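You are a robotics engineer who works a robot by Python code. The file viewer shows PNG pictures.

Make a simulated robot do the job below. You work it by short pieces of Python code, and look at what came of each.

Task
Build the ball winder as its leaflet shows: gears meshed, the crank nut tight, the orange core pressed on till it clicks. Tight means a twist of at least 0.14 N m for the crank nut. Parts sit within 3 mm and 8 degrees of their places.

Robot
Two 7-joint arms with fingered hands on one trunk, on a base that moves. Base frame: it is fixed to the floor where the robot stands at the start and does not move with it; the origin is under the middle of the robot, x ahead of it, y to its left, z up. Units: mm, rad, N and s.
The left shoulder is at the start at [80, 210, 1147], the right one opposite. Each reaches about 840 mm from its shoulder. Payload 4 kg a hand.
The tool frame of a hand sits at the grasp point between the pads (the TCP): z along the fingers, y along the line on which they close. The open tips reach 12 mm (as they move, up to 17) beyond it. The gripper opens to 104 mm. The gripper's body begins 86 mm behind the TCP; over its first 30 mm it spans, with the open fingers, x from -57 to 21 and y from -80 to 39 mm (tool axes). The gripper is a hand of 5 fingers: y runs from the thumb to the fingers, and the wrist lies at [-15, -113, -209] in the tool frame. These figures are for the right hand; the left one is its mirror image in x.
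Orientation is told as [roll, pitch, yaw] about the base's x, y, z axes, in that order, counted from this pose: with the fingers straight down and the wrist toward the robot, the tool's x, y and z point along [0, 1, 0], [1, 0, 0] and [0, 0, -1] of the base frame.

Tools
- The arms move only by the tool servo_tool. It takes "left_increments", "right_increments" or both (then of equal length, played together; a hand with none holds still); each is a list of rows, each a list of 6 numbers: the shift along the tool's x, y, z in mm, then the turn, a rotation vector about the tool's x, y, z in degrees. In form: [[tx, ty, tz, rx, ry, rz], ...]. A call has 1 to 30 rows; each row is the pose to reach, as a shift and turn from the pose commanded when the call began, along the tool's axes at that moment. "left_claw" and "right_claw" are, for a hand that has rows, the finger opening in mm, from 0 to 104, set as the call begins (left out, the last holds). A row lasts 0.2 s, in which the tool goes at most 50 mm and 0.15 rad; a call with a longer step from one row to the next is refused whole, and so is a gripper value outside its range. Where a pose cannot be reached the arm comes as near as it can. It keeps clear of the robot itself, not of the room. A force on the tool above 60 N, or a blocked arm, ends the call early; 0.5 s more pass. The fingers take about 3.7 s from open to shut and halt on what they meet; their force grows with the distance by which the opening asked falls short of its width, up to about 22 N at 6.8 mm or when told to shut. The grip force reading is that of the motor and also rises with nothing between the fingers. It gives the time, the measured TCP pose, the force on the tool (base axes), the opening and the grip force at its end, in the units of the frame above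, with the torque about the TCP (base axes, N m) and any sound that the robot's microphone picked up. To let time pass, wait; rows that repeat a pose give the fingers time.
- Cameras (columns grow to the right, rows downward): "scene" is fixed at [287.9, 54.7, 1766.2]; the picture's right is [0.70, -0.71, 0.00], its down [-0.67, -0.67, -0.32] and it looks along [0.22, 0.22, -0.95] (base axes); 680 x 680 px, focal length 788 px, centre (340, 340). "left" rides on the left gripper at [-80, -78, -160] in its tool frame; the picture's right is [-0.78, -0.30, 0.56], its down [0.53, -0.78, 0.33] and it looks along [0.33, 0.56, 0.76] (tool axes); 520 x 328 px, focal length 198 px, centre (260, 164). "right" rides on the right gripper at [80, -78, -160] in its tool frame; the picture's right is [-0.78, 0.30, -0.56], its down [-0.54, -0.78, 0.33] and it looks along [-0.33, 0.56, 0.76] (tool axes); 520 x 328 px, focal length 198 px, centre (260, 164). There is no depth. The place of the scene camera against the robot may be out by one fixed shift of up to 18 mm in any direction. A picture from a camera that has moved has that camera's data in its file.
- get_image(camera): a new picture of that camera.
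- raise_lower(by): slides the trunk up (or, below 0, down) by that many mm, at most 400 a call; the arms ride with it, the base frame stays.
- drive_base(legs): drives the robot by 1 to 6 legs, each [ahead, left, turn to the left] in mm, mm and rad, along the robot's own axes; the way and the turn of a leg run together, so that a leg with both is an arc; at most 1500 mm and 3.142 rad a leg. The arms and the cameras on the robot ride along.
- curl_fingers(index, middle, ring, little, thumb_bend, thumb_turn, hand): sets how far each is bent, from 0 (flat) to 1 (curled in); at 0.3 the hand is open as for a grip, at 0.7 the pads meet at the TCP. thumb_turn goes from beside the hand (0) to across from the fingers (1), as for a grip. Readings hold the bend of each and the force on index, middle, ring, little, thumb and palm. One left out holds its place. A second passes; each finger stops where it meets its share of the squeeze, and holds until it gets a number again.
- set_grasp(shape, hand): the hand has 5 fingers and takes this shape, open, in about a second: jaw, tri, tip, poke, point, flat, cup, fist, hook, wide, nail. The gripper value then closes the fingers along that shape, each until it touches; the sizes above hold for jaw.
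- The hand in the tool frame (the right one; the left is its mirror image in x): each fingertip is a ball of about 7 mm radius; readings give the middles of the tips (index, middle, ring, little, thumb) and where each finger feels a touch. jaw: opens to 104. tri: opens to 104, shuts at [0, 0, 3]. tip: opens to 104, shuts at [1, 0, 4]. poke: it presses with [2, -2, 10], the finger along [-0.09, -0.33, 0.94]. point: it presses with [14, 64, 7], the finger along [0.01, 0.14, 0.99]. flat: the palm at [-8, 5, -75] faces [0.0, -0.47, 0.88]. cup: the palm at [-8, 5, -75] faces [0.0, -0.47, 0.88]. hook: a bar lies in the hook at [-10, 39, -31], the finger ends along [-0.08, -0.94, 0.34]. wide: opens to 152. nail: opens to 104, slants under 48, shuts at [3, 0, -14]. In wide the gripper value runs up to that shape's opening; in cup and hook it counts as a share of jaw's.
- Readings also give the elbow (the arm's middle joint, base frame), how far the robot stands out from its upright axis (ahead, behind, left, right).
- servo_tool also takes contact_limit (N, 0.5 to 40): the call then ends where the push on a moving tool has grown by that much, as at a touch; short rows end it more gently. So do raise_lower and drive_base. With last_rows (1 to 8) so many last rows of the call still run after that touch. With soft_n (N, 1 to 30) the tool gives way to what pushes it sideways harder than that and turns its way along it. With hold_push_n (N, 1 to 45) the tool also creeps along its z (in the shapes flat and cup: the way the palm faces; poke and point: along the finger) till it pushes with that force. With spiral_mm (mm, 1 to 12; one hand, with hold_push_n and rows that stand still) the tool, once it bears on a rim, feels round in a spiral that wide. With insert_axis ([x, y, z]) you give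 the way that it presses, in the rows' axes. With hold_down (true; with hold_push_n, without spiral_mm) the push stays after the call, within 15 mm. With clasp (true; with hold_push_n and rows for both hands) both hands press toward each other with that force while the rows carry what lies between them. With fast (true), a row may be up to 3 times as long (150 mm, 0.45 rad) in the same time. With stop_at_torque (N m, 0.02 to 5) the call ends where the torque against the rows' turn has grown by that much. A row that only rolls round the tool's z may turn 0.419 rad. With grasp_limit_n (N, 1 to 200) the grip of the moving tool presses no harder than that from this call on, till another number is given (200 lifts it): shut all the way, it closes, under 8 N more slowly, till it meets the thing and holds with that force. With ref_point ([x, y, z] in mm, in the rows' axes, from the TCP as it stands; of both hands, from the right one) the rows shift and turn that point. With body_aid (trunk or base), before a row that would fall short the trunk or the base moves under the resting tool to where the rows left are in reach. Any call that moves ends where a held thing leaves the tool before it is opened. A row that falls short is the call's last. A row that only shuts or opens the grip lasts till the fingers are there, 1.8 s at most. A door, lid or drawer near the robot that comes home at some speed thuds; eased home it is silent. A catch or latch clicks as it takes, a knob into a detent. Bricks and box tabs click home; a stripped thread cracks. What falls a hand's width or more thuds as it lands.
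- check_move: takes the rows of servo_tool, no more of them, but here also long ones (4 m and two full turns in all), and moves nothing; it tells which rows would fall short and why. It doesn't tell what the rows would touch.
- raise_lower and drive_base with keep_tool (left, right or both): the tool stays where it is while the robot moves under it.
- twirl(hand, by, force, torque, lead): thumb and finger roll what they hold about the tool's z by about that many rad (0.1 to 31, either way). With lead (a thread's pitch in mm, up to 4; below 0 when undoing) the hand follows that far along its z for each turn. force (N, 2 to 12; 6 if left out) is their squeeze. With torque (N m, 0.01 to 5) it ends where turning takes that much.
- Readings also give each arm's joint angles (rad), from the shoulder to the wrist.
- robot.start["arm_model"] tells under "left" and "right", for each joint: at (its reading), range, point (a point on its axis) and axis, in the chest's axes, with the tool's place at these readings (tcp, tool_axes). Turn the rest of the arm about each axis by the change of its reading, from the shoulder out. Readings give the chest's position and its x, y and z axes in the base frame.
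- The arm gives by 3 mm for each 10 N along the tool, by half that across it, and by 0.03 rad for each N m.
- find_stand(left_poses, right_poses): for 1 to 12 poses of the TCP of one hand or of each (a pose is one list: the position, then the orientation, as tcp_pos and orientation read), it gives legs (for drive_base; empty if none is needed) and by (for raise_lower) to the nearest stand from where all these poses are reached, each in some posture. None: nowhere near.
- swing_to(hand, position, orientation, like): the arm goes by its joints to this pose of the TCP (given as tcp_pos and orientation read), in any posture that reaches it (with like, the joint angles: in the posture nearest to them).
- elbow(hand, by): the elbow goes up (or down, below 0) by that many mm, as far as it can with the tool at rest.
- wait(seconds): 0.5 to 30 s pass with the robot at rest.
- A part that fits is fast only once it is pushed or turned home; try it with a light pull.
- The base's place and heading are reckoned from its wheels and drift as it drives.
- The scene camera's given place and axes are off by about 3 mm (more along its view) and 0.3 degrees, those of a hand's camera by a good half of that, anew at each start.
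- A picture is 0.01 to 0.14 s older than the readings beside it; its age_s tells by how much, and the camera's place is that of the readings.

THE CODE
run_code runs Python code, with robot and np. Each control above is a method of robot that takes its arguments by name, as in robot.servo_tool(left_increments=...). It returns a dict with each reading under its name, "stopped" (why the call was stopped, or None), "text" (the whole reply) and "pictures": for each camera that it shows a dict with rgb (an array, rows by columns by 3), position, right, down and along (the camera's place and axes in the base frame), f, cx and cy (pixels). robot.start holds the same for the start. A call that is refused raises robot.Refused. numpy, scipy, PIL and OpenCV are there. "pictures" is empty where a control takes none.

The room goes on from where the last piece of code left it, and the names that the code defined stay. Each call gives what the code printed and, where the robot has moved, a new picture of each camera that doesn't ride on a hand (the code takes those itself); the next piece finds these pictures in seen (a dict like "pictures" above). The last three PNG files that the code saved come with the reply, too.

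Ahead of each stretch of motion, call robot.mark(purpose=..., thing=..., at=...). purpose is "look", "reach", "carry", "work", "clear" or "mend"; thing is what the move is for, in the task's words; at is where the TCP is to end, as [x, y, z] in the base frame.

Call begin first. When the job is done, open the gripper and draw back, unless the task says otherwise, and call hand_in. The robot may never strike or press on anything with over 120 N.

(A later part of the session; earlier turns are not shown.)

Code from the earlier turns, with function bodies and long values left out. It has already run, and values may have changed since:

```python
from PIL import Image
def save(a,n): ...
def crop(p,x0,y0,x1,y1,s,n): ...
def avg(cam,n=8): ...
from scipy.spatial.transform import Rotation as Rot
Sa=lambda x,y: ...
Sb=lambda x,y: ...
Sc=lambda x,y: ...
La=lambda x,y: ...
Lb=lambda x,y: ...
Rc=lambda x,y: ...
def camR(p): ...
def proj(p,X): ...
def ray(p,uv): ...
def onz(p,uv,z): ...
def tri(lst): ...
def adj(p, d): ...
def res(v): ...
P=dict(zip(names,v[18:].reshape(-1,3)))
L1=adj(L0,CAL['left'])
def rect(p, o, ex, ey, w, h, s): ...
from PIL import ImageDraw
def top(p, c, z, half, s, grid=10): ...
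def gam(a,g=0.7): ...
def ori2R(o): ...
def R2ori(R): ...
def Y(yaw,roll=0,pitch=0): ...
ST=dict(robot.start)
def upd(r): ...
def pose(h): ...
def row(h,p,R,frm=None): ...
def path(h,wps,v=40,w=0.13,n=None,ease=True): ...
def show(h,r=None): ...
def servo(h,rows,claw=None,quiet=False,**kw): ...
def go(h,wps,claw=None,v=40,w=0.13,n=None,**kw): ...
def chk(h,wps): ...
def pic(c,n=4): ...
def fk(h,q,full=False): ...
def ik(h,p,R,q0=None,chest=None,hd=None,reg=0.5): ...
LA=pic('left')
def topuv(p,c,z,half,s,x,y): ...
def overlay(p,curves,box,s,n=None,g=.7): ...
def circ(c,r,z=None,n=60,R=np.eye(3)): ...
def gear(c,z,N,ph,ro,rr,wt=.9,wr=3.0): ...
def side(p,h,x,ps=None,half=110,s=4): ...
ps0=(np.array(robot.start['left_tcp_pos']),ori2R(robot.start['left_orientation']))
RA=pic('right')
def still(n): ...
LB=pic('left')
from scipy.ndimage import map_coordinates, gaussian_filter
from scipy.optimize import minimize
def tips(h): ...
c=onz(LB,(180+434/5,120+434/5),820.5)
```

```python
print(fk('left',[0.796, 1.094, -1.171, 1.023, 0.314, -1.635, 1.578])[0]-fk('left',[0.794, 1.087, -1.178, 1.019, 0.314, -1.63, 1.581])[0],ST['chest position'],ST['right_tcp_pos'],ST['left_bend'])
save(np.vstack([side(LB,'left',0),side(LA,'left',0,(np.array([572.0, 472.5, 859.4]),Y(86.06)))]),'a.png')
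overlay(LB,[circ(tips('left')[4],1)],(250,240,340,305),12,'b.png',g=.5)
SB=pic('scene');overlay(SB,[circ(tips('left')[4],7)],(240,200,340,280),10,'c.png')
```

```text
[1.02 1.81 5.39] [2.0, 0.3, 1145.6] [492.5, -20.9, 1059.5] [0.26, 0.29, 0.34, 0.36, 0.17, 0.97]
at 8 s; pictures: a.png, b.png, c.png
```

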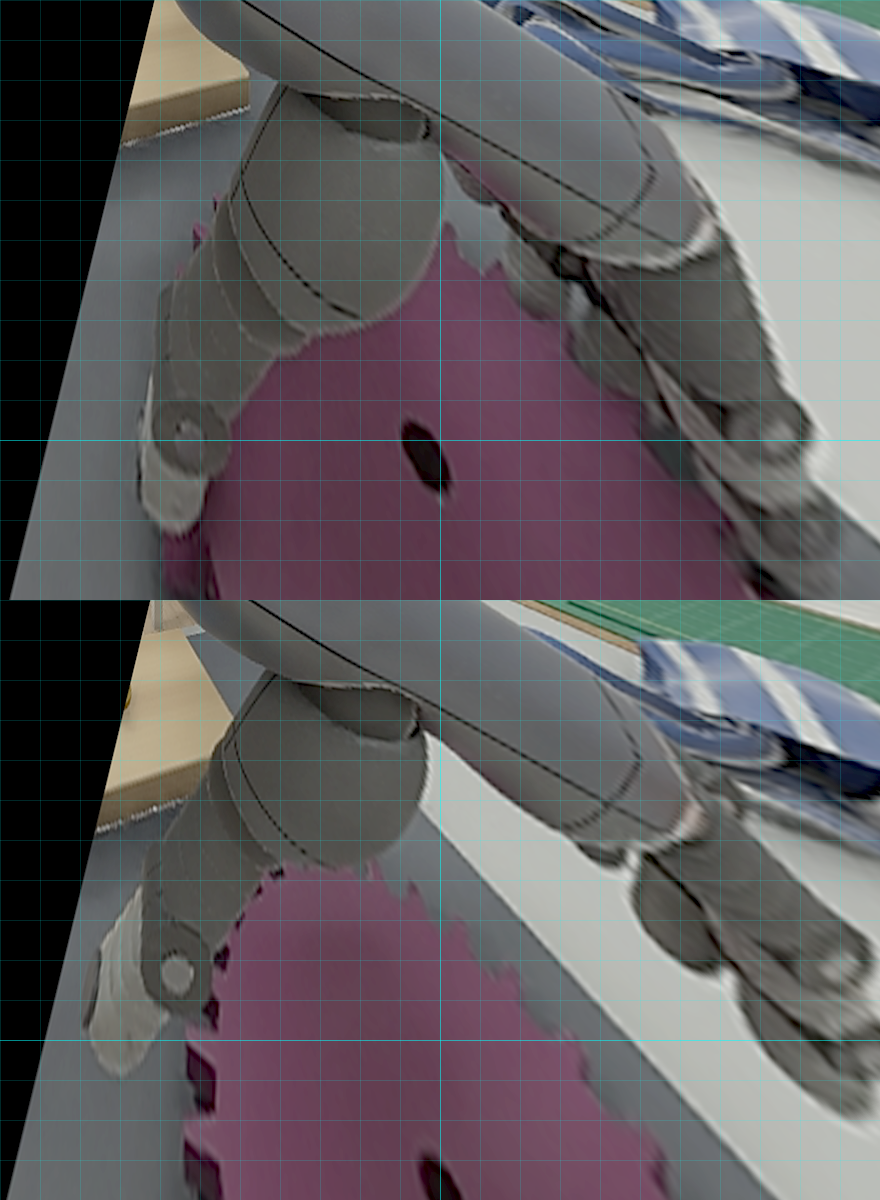

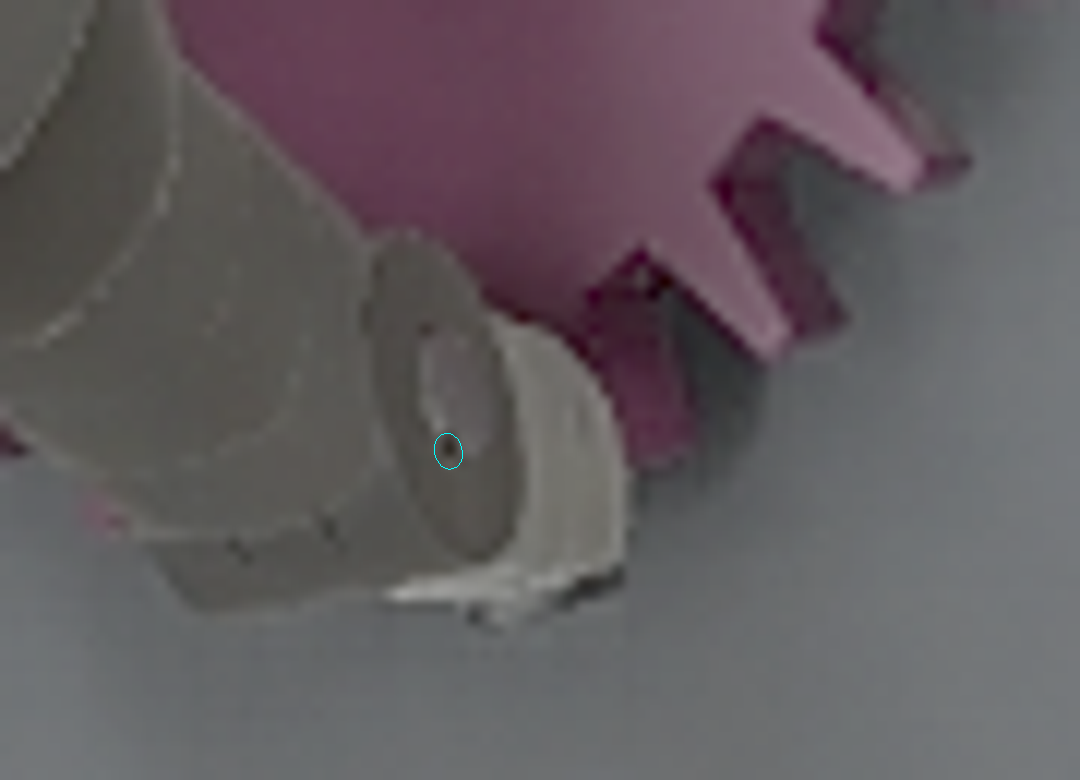

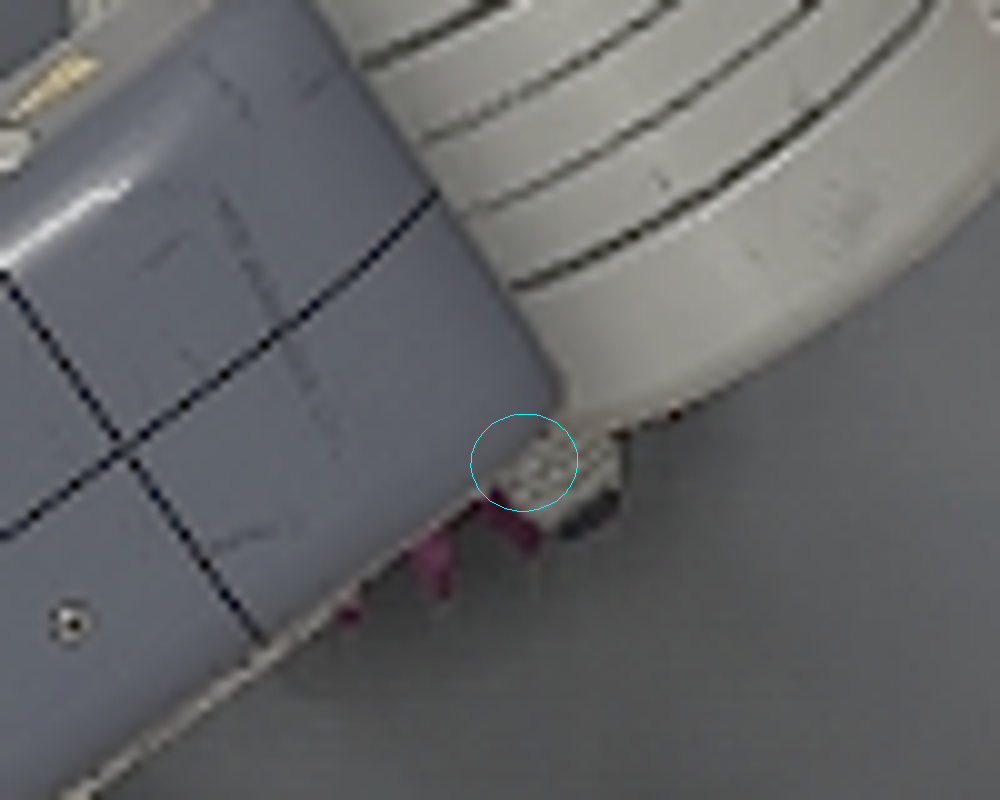

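```python
robot.mark(purpose='mend',thing='crank gear',at=[572,471,812])
servo('left',[[0,0,0,0,0,0],[0,0,0,0,0,0],[0,-1,0,0,0,0],[0,-2,0,-.5,0,0],[0,-3,0,-1.3,0,0],[0,-3,0.5,-2.2,0,0]],claw=138)
LB=pic('left');print(tips('left'))
c=onz(LB,(180+434/5,120+434/5),820.5)
overlay(LB,[gear((572.4,468.5),820.5,30,-3.7,64,54.5)]+[circ(t,7) for t in tips('left')],(200,120,360,320),6,'a.png')
```

```text
t 10.9 stopped: None
left pos [571.4, 469.5, 813.6] ori [ 0.   -2.01 86.17] F [-0.2, -0.5, -0.2] M [0.02, -0.03, 0.01] w 137.9 g 0.1
 ff [0.0, 0.1, 0.0, 0.0, 0.2, 0.1] tips [[-5.6, 75.9, -7.6], [10.9, 76.0, -6.8], [28.0, 76.1, -9.5], [43.9, 72.1, -31.7], [-0.3, -77.2, -9.1]] q [0.784, 1.077, -1.19, 1.033, 0.276, -1.644, 1.606]
 > left joints allow a turn about the tool's z of: [2.618, -0.873]
[[582.03 544.55 823.85]
 [565.58 545.77 823.06]
 [548.52 546.92 825.76]
 [532.33 543.22 847.8 ]
 [566.53 392.18 819.99]]
at 11 s; pictures: scene, a.png
```

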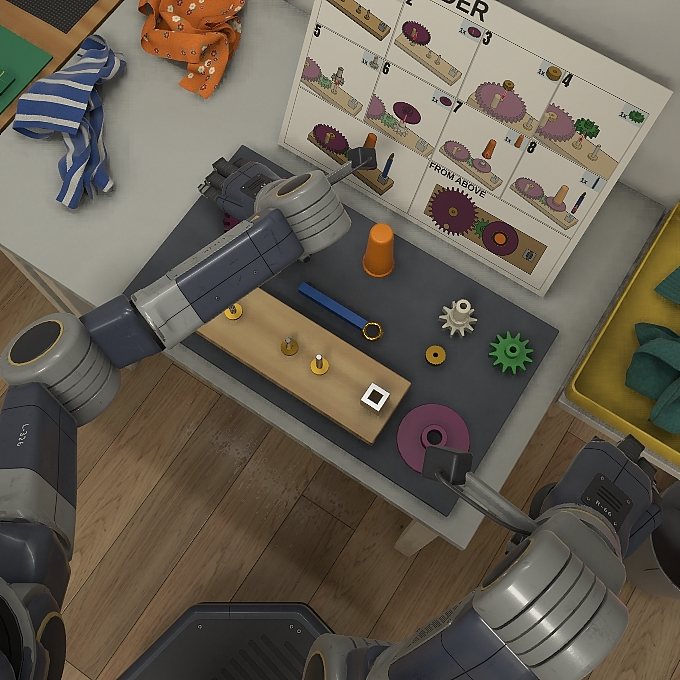

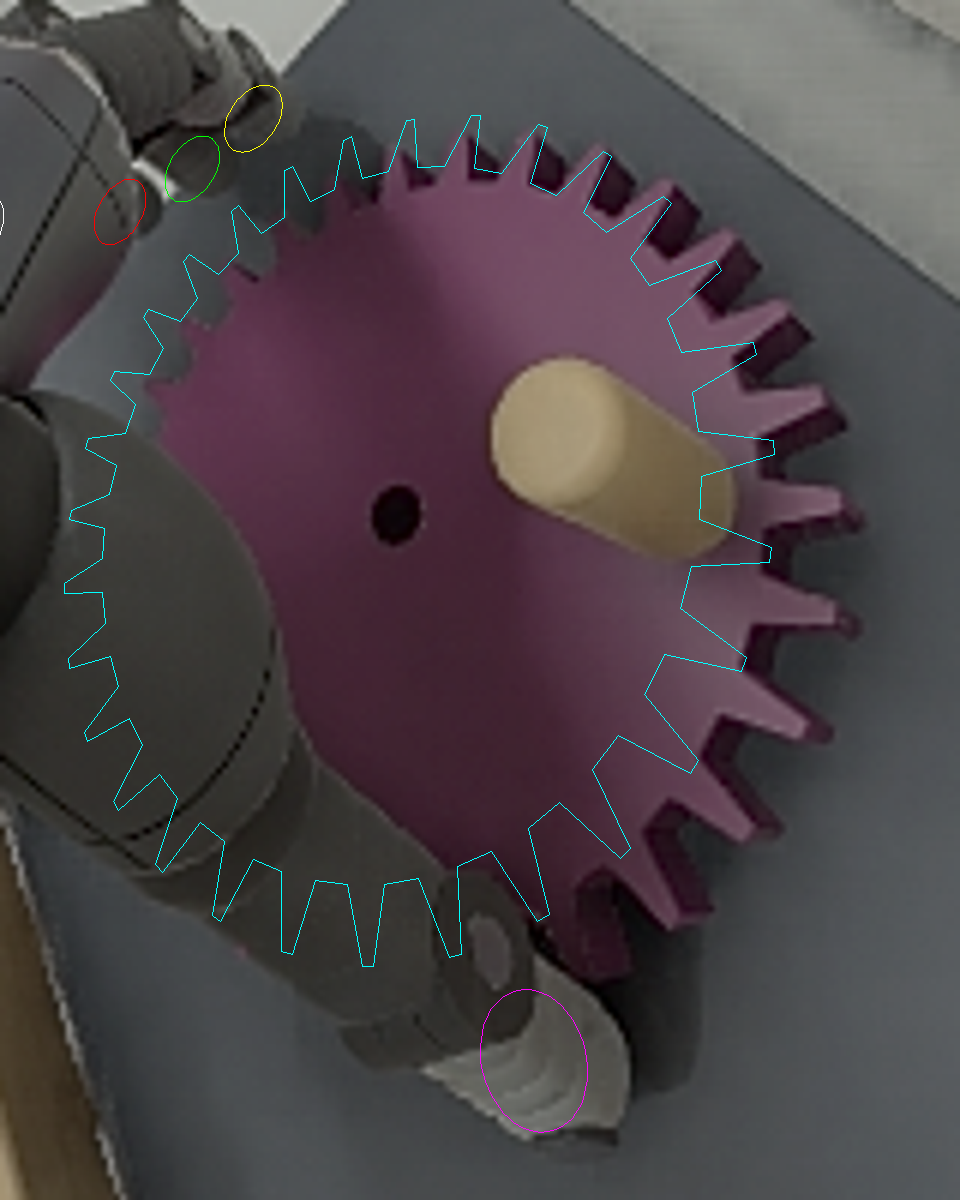

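```python
c=onz(LB,(200+396/6,120+514/6),820.5);print(c)
k=onz(LB,(200+557/6,120+432/6),858.7);print(k,np.linalg.norm((k-c)[:2]),np.degrees(np.arctan2(*(k-c)[1::-1])))
ph=np.degrees(np.arctan2(*(k-c)[1::-1]))
overlay(LB,[gear(c,820.5,30,ph,64,54.5),gear(c,808.5,30,ph,64,54.5)]+[circ(t,7) for t in tips('left')],(200,120,360,320),6,'a.png')
```

```text
[577.02 460.84 820.5 ]
[615.84 437.94 858.7 ] 45.06976656642781 -30.5303870722994
at 11 s; pictures: a.png
```

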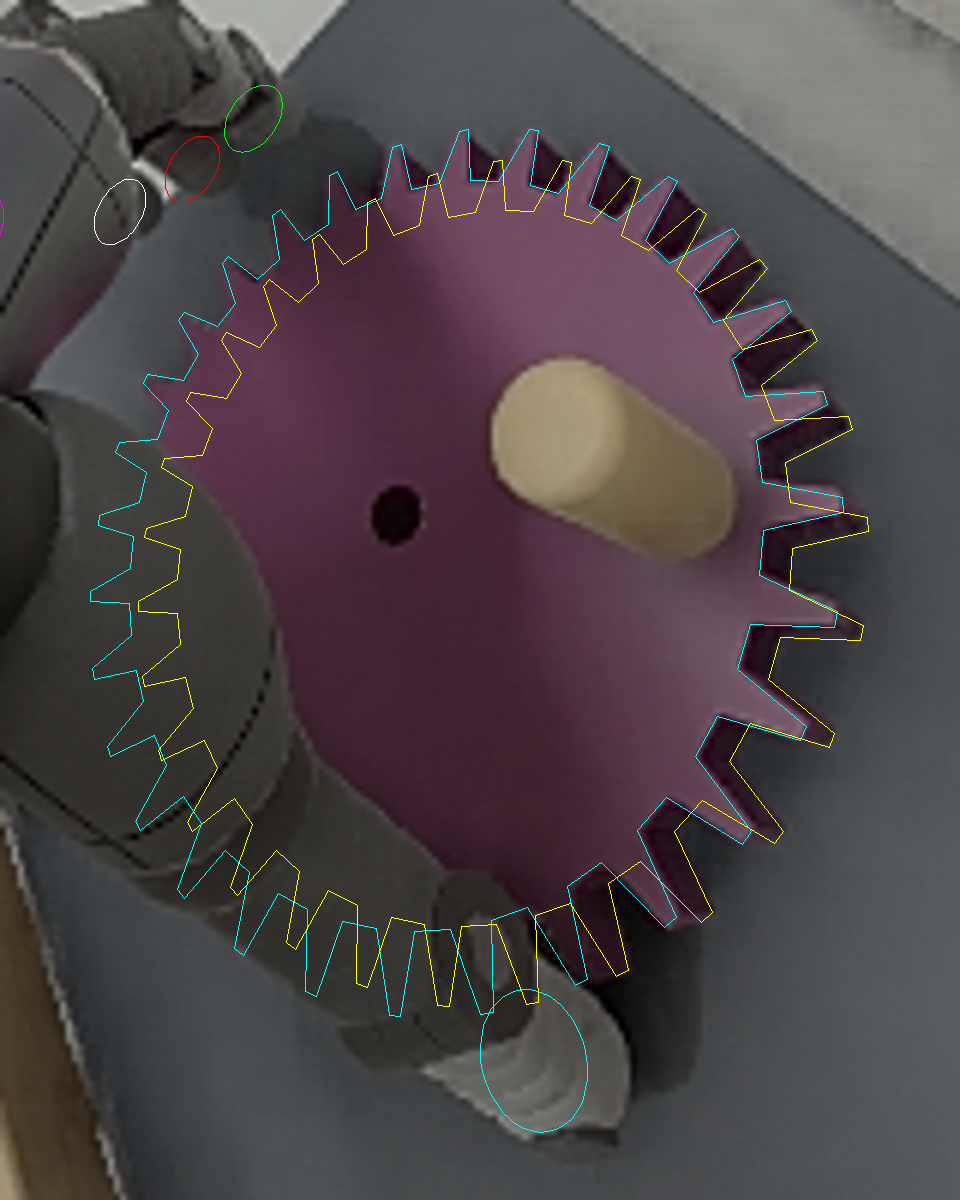

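```python
def TR(R,rx=0,ry=0,rz=0): return R@Rot.from_rotvec(np.radians([rx,ry,rz])).as_matrix()
robot.mark(purpose='mend',thing='crank gear',at=[577,461,811])
Rg=TR(Y(83.5),-1.2)
go('left',[((576.3,461.0,813.5),Rg),((576.3,461.0,807.5),Rg)],claw=133,v=2.5,contact_limit=3)
LB=pic('left');print(tips('left'))
overlay(LB,[gear(c,820.5,30,ph,64,54.5)]+[circ(t,7) for t in tips('left')],(200,120,360,320),6,'a.png')
```

```text
t 12.6 stopped: stopped in row 7 (left hand): the held thing left the tool; the commanded pose is now the measured one
left pos [576.1, 460.3, 810.3] ori [ 0.06 -1.43 83.59] F [-0.9, 0.0, 1.3] M [-0.09, 0.02, 0.0] w 132.1 g 0.0
 ff [0.1, 0.1, 0.0, 0.0, 1.6, 0.1] tips [[-6.3, 73.9, -6.8], [10.8, 73.8, -5.1], [28.1, 73.5, -9.8], [43.6, 70.1, -28.6], [-0.4, -72.8, -6.4]] q [0.78, 1.07, -1.192, 1.044, 0.279, -1.623, 1.581]
 > left_touch: [-, -, -, -, [-0.9, -73.8, 0.0]]
 > left joints allow a turn about the tool's z of: [2.618, -0.873]
 > stopped in row 7 (left hand): the held thing left the tool; the commanded pose is now the measured one
[[590.59 532.84 818.94]
 [573.59 534.69 817.25]
 [556.36 536.21 821.96]
 [540.54 534.09 840.69]
 [568.37 387.77 814.88]]
at 13 s; pictures: scene, a.png
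```

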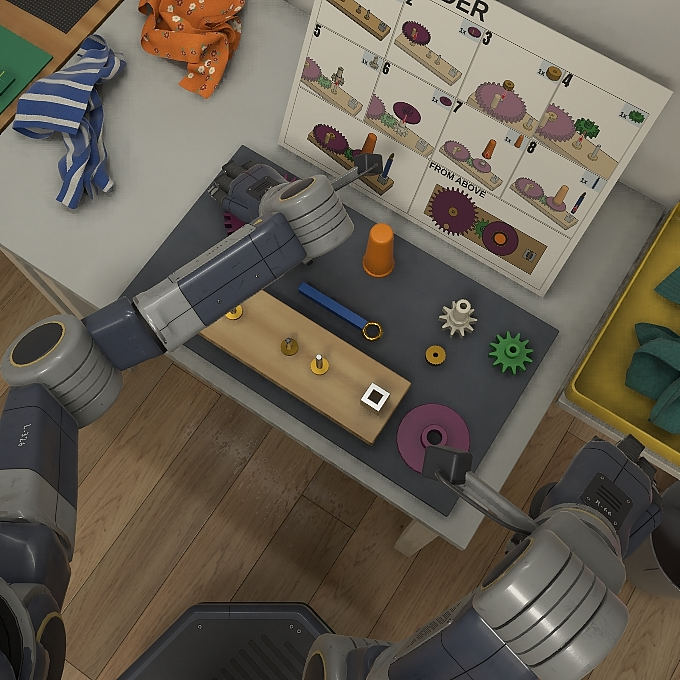

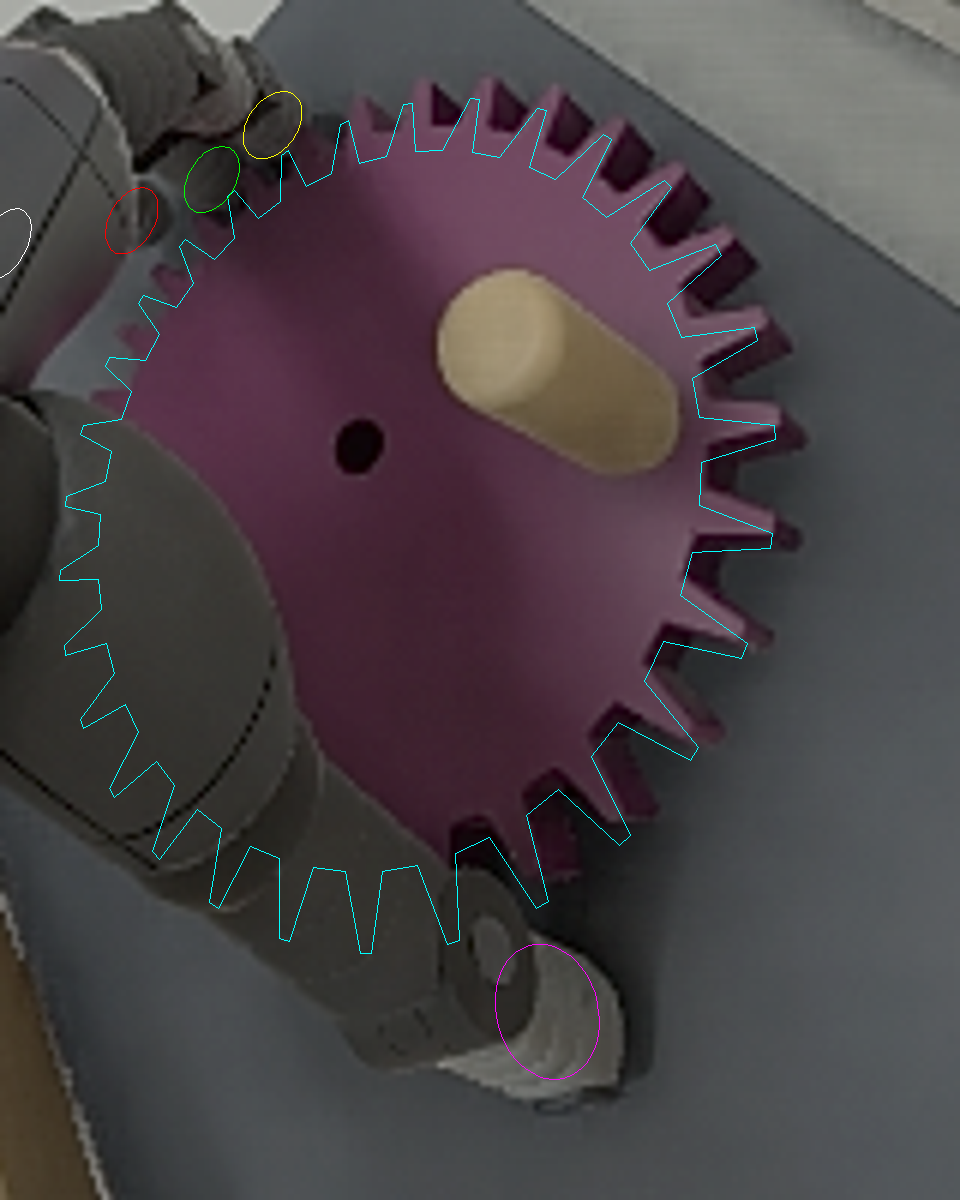

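```python
robot.mark(purpose='reach',thing='crank gear',at=[576,461,812])
servo('left',[[0,0.5,0,0,0,0],[0,1,-.3,0,0,0],[0,1,-.6,0,0,0]]+[[0,1,-.6,0,0,0]]*4,claw=110,grasp_limit_n=9)
LB=pic('left');print(tips('left'))
overlay(LB,[gear(c,820.5,30,ph,64,54.5)]+[circ(t,7) for t in tips('left')],(200,120,360,320),6,'a.png')
```

```text
t 14.8 stopped: None
left pos [576.9, 460.8, 813.8] ori [-0.11 -1.26 83.37] F [0.1, -2.9, 6.0] M [-0.2, 0.05, -0.03] w 117.6 g 9.3
 ff [4.8, 2.6, 1.1, 0.1, 12.9, 0.0] tips [[-5.7, 65.4, -1.7], [10.9, 67.0, -1.2], [28.1, 62.1, -1.2], [42.5, 57.9, -20.5], [-0.4, -66.4, -1.7]] q [0.78, 1.073, -1.187, 1.044, 0.284, -1.623, 1.574]
 > left_mean force: [-0.58, -2.93, 5.84]
 > left_touch: [[-5.6, 62.9, -3.3], [13.5, 63.3, 0.5], [25.6, 56.6, -0.7], -, [0.0, -65.6, -2.4]]
 > right_mean force: [-0.02, 0.15, -0.08]
 > left joints allow a turn about the tool's z of: [2.618, -0.873]
[[590.11 525.05 816.95]
 [573.81 528.57 816.45]
 [556.16 525.69 816.31]
 [541.28 522.77 835.48]
 [569.62 394.78 814.04]]
at 15 s; pictures: scene, a.png
```

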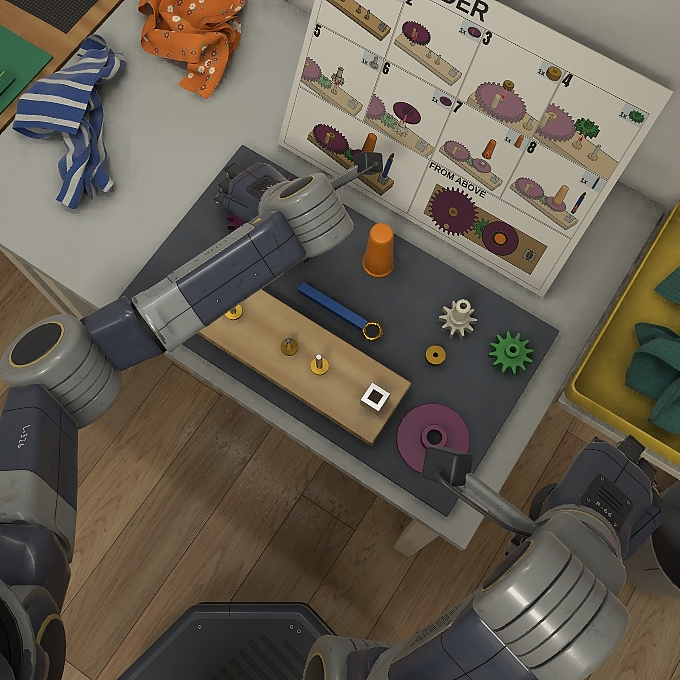

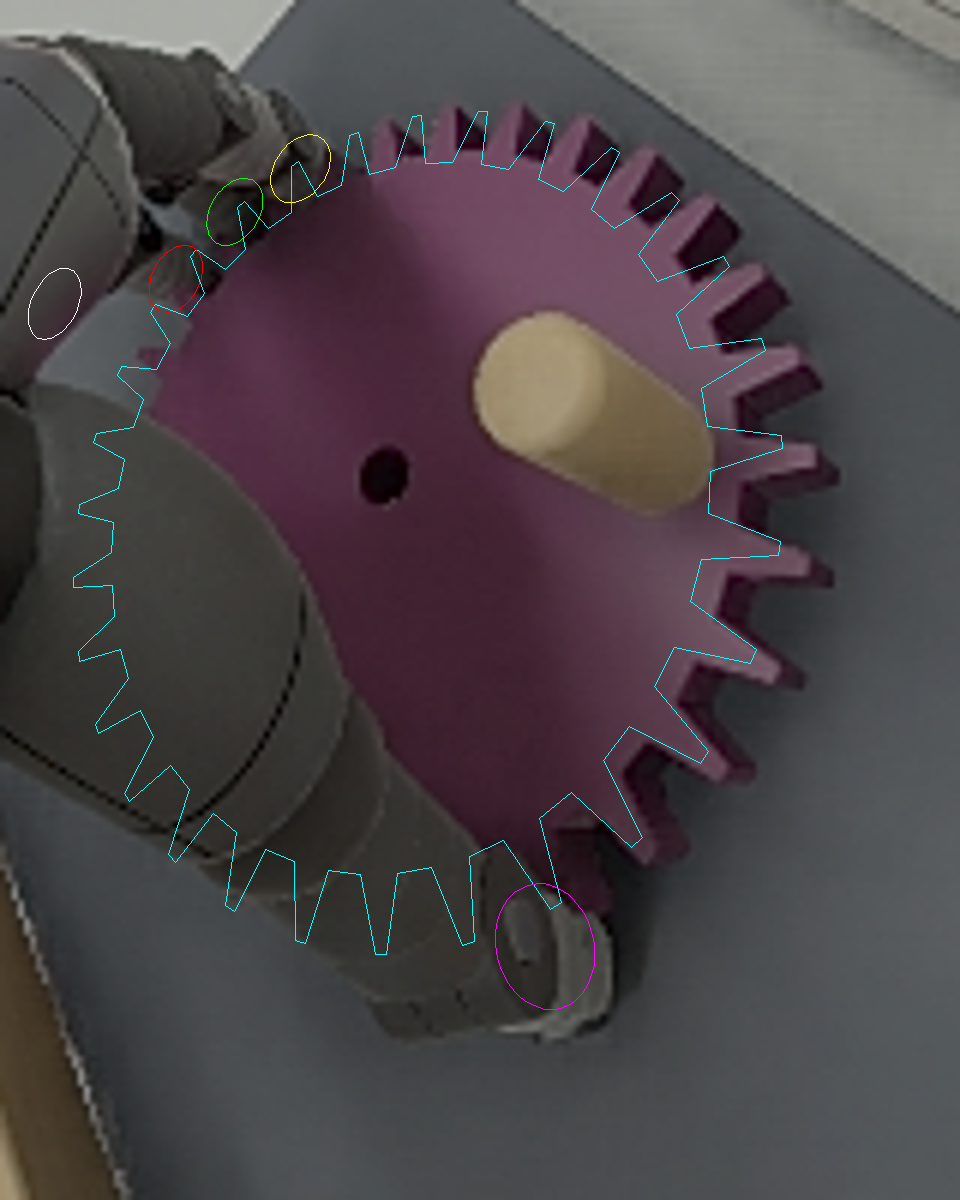

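```python
robot.mark(purpose='carry',thing='crank gear',at=[448,392,840])
servo('left',[[0,0,-4,0,0,0],[0,0,-10,0,0,0],[0,0,-17,0,0,0],[0,0,-22,0,0,0]])
LB=pic('left');print(tips('left'))
def edgefit(views,model,x0,sc,sig=(1.5,.8),verbose=True):
    # model(x)-> list of (pts Nx3, normals Nx3); maximise colour step across the edges
    x0=np.array(x0,float);sc=np.array(sc,float)
    for sg in sig:
        ims=[gaussian_filter(np.log(p['rgb'].astype(float)+15),(sg*.7,sg*.7,0)) for p in views]
        def f(y):
            pts,nr=model(x0+y*sc);t=0
            for p,im in zip(views,ims):
                a=proj(p,pts);n=proj(p,pts+.1*nr)-a;n/=np.linalg.norm(n,axis=1)[:,None]
                g=lambda u:np.stack([map_coordinates(im[...,k],[u[:,1]-.5,u[:,0]-.5],order=1,mode='nearest') for k in range(3)],1)
                d=np.linalg.norm(g(a+n*sg*.8)-g(a-n*sg*.8),axis=1);t+=np.sqrt(d+.01).mean()
            return -t
        s=minimize(f,np.zeros(len(x0)),method='Nelder-Mead',options=dict(initial_simplex=np.vstack([np.zeros(len(x0)),np.eye(len(x0))]),xatol=.01,fatol=1e-5,maxiter=3000))
        x0=x0+s.x*sc
    if verbose: print('fit',x0,round(s.fun,3))
    return x0
def dens(curve,step=1.0,up=np.array([0,0,1.])):
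    P_,N_=[],[]
    for a,b in zip(curve[:-1],curve[1:]):
        L=np.linalg.norm(b-a);n=max(1,int(round(L/step)));nr=np.cross((b-a)/L,up)
        for t in (np.arange(n)+.5)/n: P_.append(a+t*(b-a));N_.append(nr)
    return np.array(P_),np.array(N_)
gp,gn=dens(gear((0,0),0,30,0,64,54.3)[:-3]);an=np.degrees(np.arctan2(gp[:,1],gp[:,0]));m=(an>-45)&(an<98)
hp,hn=dens(circ((0,0,0),4.35),.3);kp,kn=dens(circ((45,0,36.5),8),.5)
BIGM=(np.vstack([gp[m],hp]),np.vstack([gn[m],hn]))
def bigR(x): return Rot.from_euler('zxy',x[3:6],degrees=True).as_matrix()
def bigm(x): R=bigR(x);return BIGM[0]@R.T+x[:3],BIGM[1]@R.T
def bigcurves(x):
    R=bigR(x);return [k@R.T+x[:3] for k in (gear((0,0),0,30,0,64,54.3),circ((0,0,0),4.35),circ((45,0,38),7),circ((45,0,0),8))]
p0,R=pose('left')
x=edgefit([LB],bigm,[p0[0]+2.5,p0[1]+.5,p0[2]+6,-30,0,0],[1,1,1,1,1,1],sig=(2,1.2,.8,.8))
overlay(LB,bigcurves(x),(200,120,360,320),6,'a.png');print(R.T@(x[:3]-p0))
```

```text
t 16.1 stopped: None
left pos [575.6, 462.4, 833.2] ori [-0.06 -1.43 83.54] F [0.7, 0.2, -1.3] M [0.01, 0.02, 0.01] w 117.3 g 9.1
 ff [6.9, 3.4, 2.1, 0.1, 19.0, 0.0] tips [[-5.1, 64.9, -1.1], [10.4, 66.6, -1.7], [27.8, 63.6, -1.5], [42.9, 56.9, -19.2], [-1.4, -63.1, -1.4]] q [0.785, 1.098, -1.168, 1.079, 0.29, -1.674, 1.557]
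 > left_touch: [[-6.4, 62.8, -3.6], [12.5, 62.9, -1.1], [26.1, 58.1, -1.4], -, [-0.5, -61.9, -2.5]]
 > left joints allow a turn about the tool's z of: [2.618, -0.873]
[[587.97 526.27 835.93]
 [572.75 529.68 836.55]
 [555.13 528.67 836.26]
 [539.3  523.28 853.77]
 [569.89 399.53 833.02]]
fit [581.76 461.13 840.28 -32.3    0.78   0.54] -0.917
[-6.27 -0.39 -7.08]
at 16 s; pictures: scene, a.png
```

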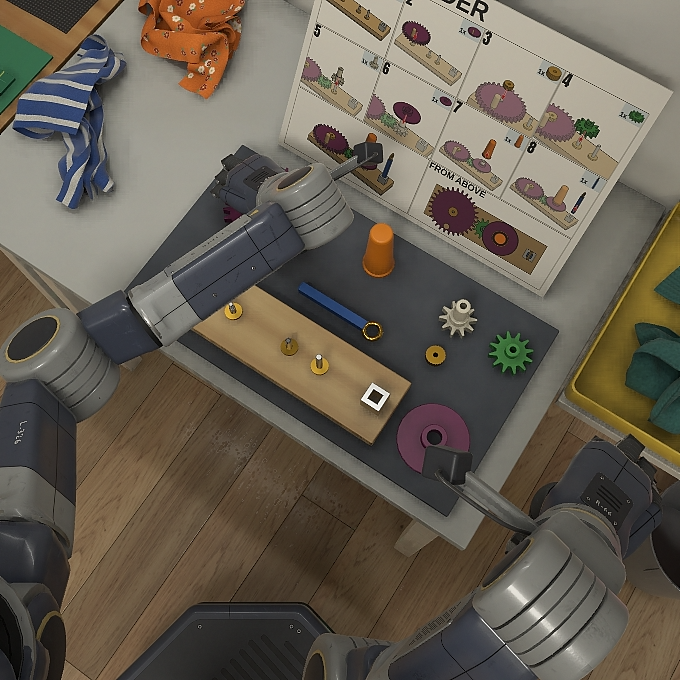

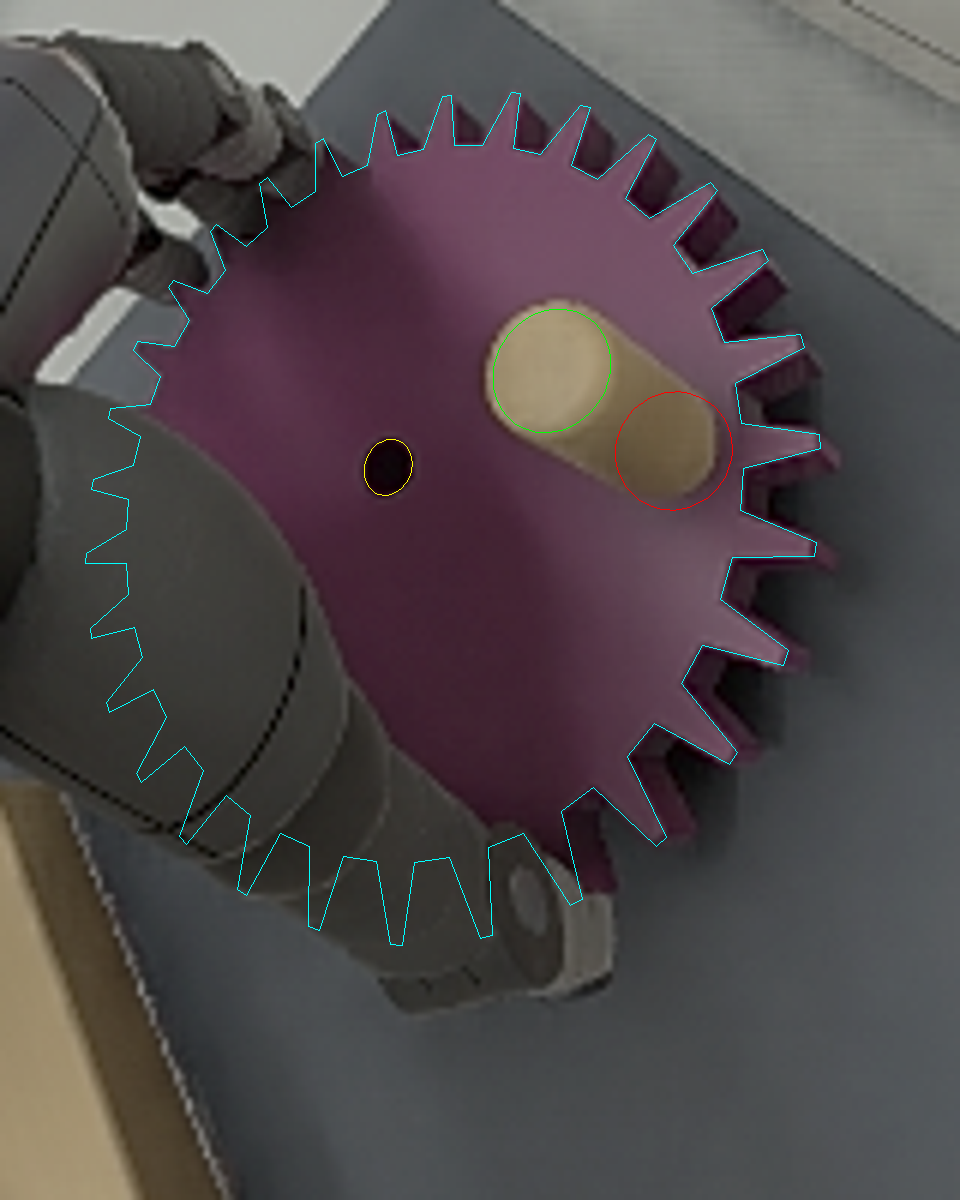

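```python
Rg=TR(Y(-50),-1.8)
go('left',[((568,458,868),TR(Y(62),-1.5)),((510,430,879),Rg)],w=.135)
LC=pic('left');SC=pic('scene')
pg=R.T@(x[:3]-p0);Rgt=R.T@bigR(x)
def bigfit(p):
    global pg,Rgt
    p0,R=pose('left')
    x=edgefit([p],bigm,np.r_[p0+R@pg,Rot.from_matrix(R@Rgt).as_euler('zxy',degrees=True)],[1,1,1,1,1,1],sig=(2,1.2,.8,.8))
    pg=R.T@(x[:3]-p0);Rgt=R.T@bigR(x);print('in tool',pg,Rgt[:,2]*57.3);return x
x=bigfit(LC)
overlay(LC,bigcurves(x)+[circ(P['p1'],3),circ(P['w1'],11)],(200,120,420,328),5,'a.png')
crop(LC,0,0,520,328,2,'b.png')
```

```text
t 20.3 stopped: None
left pos [509.8, 430.3, 879.0] ori [  0.    -2.06 -49.79] F [0.6, -0.5, -1.4] M [0.01, -0.01, 0.0] w 117.3 g 8.9
 ff [6.8, 3.3, 2.2, 0.0, 18.9, 0.1] tips [[-5.1, 64.9, -1.1], [10.4, 66.6, -1.7], [27.8, 63.6, -1.5], [42.9, 56.9, -19.2], [-1.4, -63.1, -1.4]] q [1.237, 1.178, -1.15, 1.124, 1.635, -1.433, -1.105]
 > left_touch: [[-5.7, 63.5, -3.5], [12.4, 63.1, -1.7], [26.0, 57.7, -3.2], -, [-1.4, -61.6, -3.1]]
 > left joints allow a turn about the tool's z of: [1.222, -4.189]
fit [ 505.42  426.62  886.63 -165.62   -0.41   -1.25] -0.743
in tool [-5.72  0.26 -7.63] [ -0.69   0.94 -57.29]
at 20 s; pictures: scene, a.png, b.png
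```

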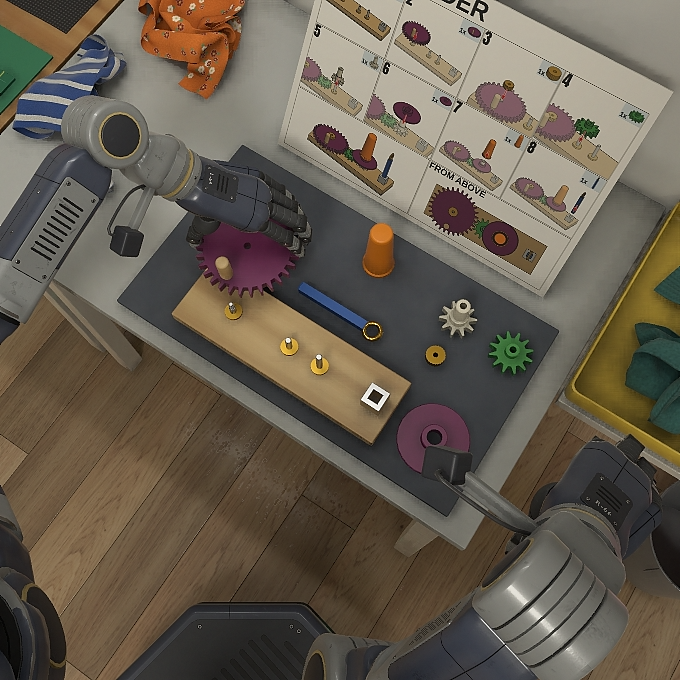

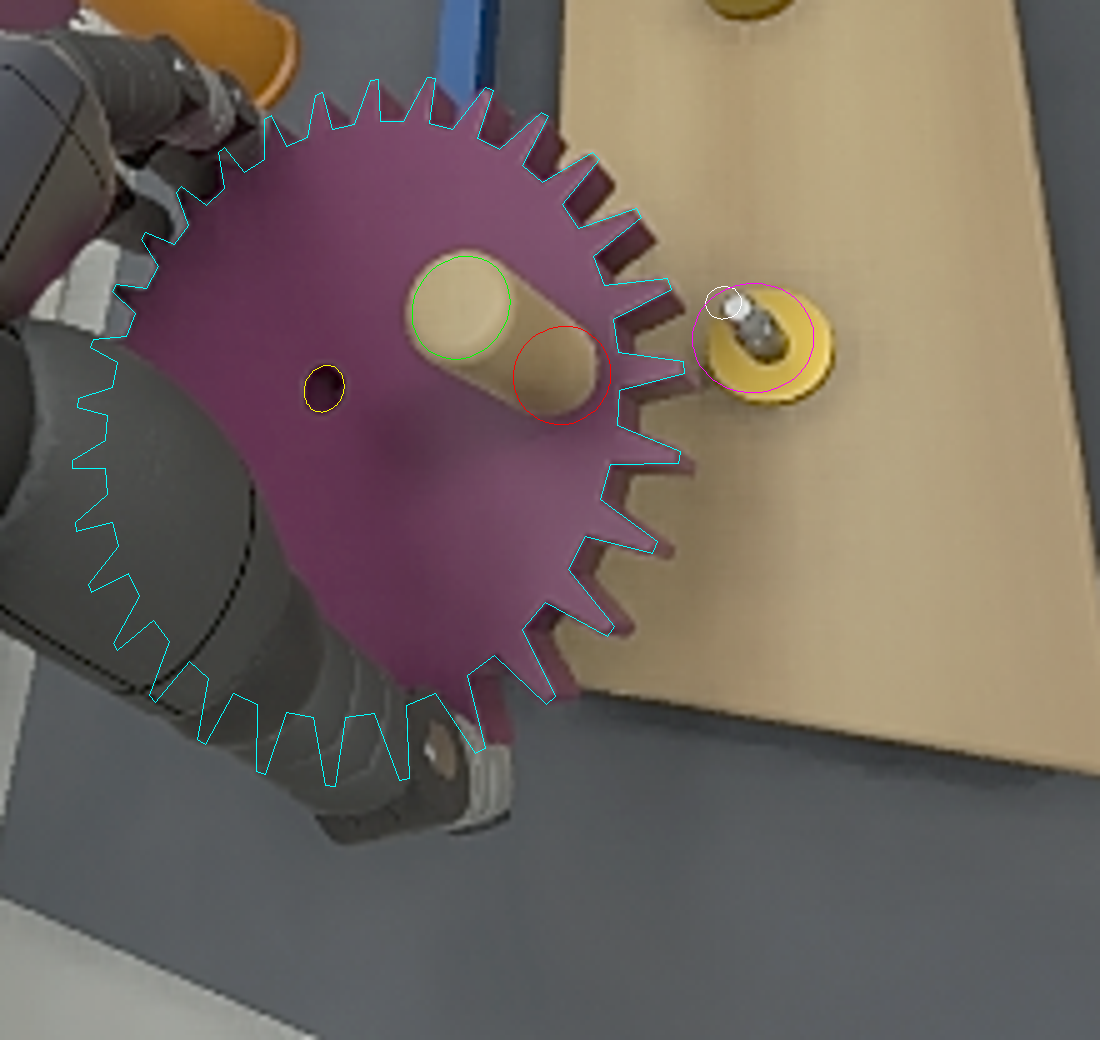

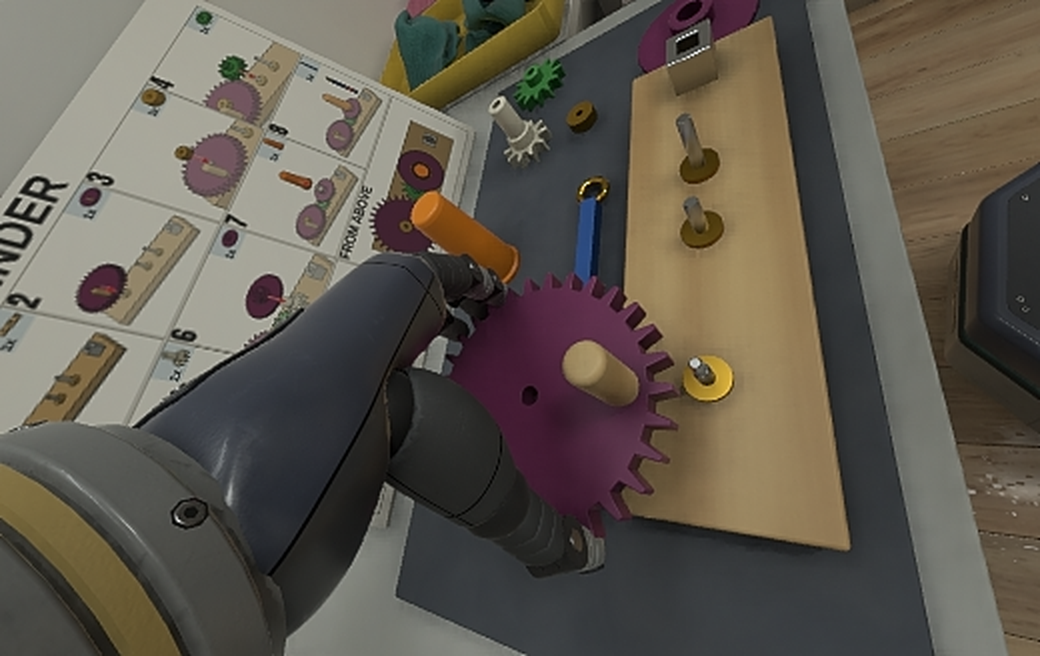

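```python
crop(gam(LC['rgb']),235,0,395,135,8,'a.png')
crop(gam(LC['rgb']),325,160,435,285,8,'b.png')
crop(gam(SC['rgb']),190,225,340,385,7,'c.png')
```

```text
at 20 s; pictures: a.png, b.png, c.png
```

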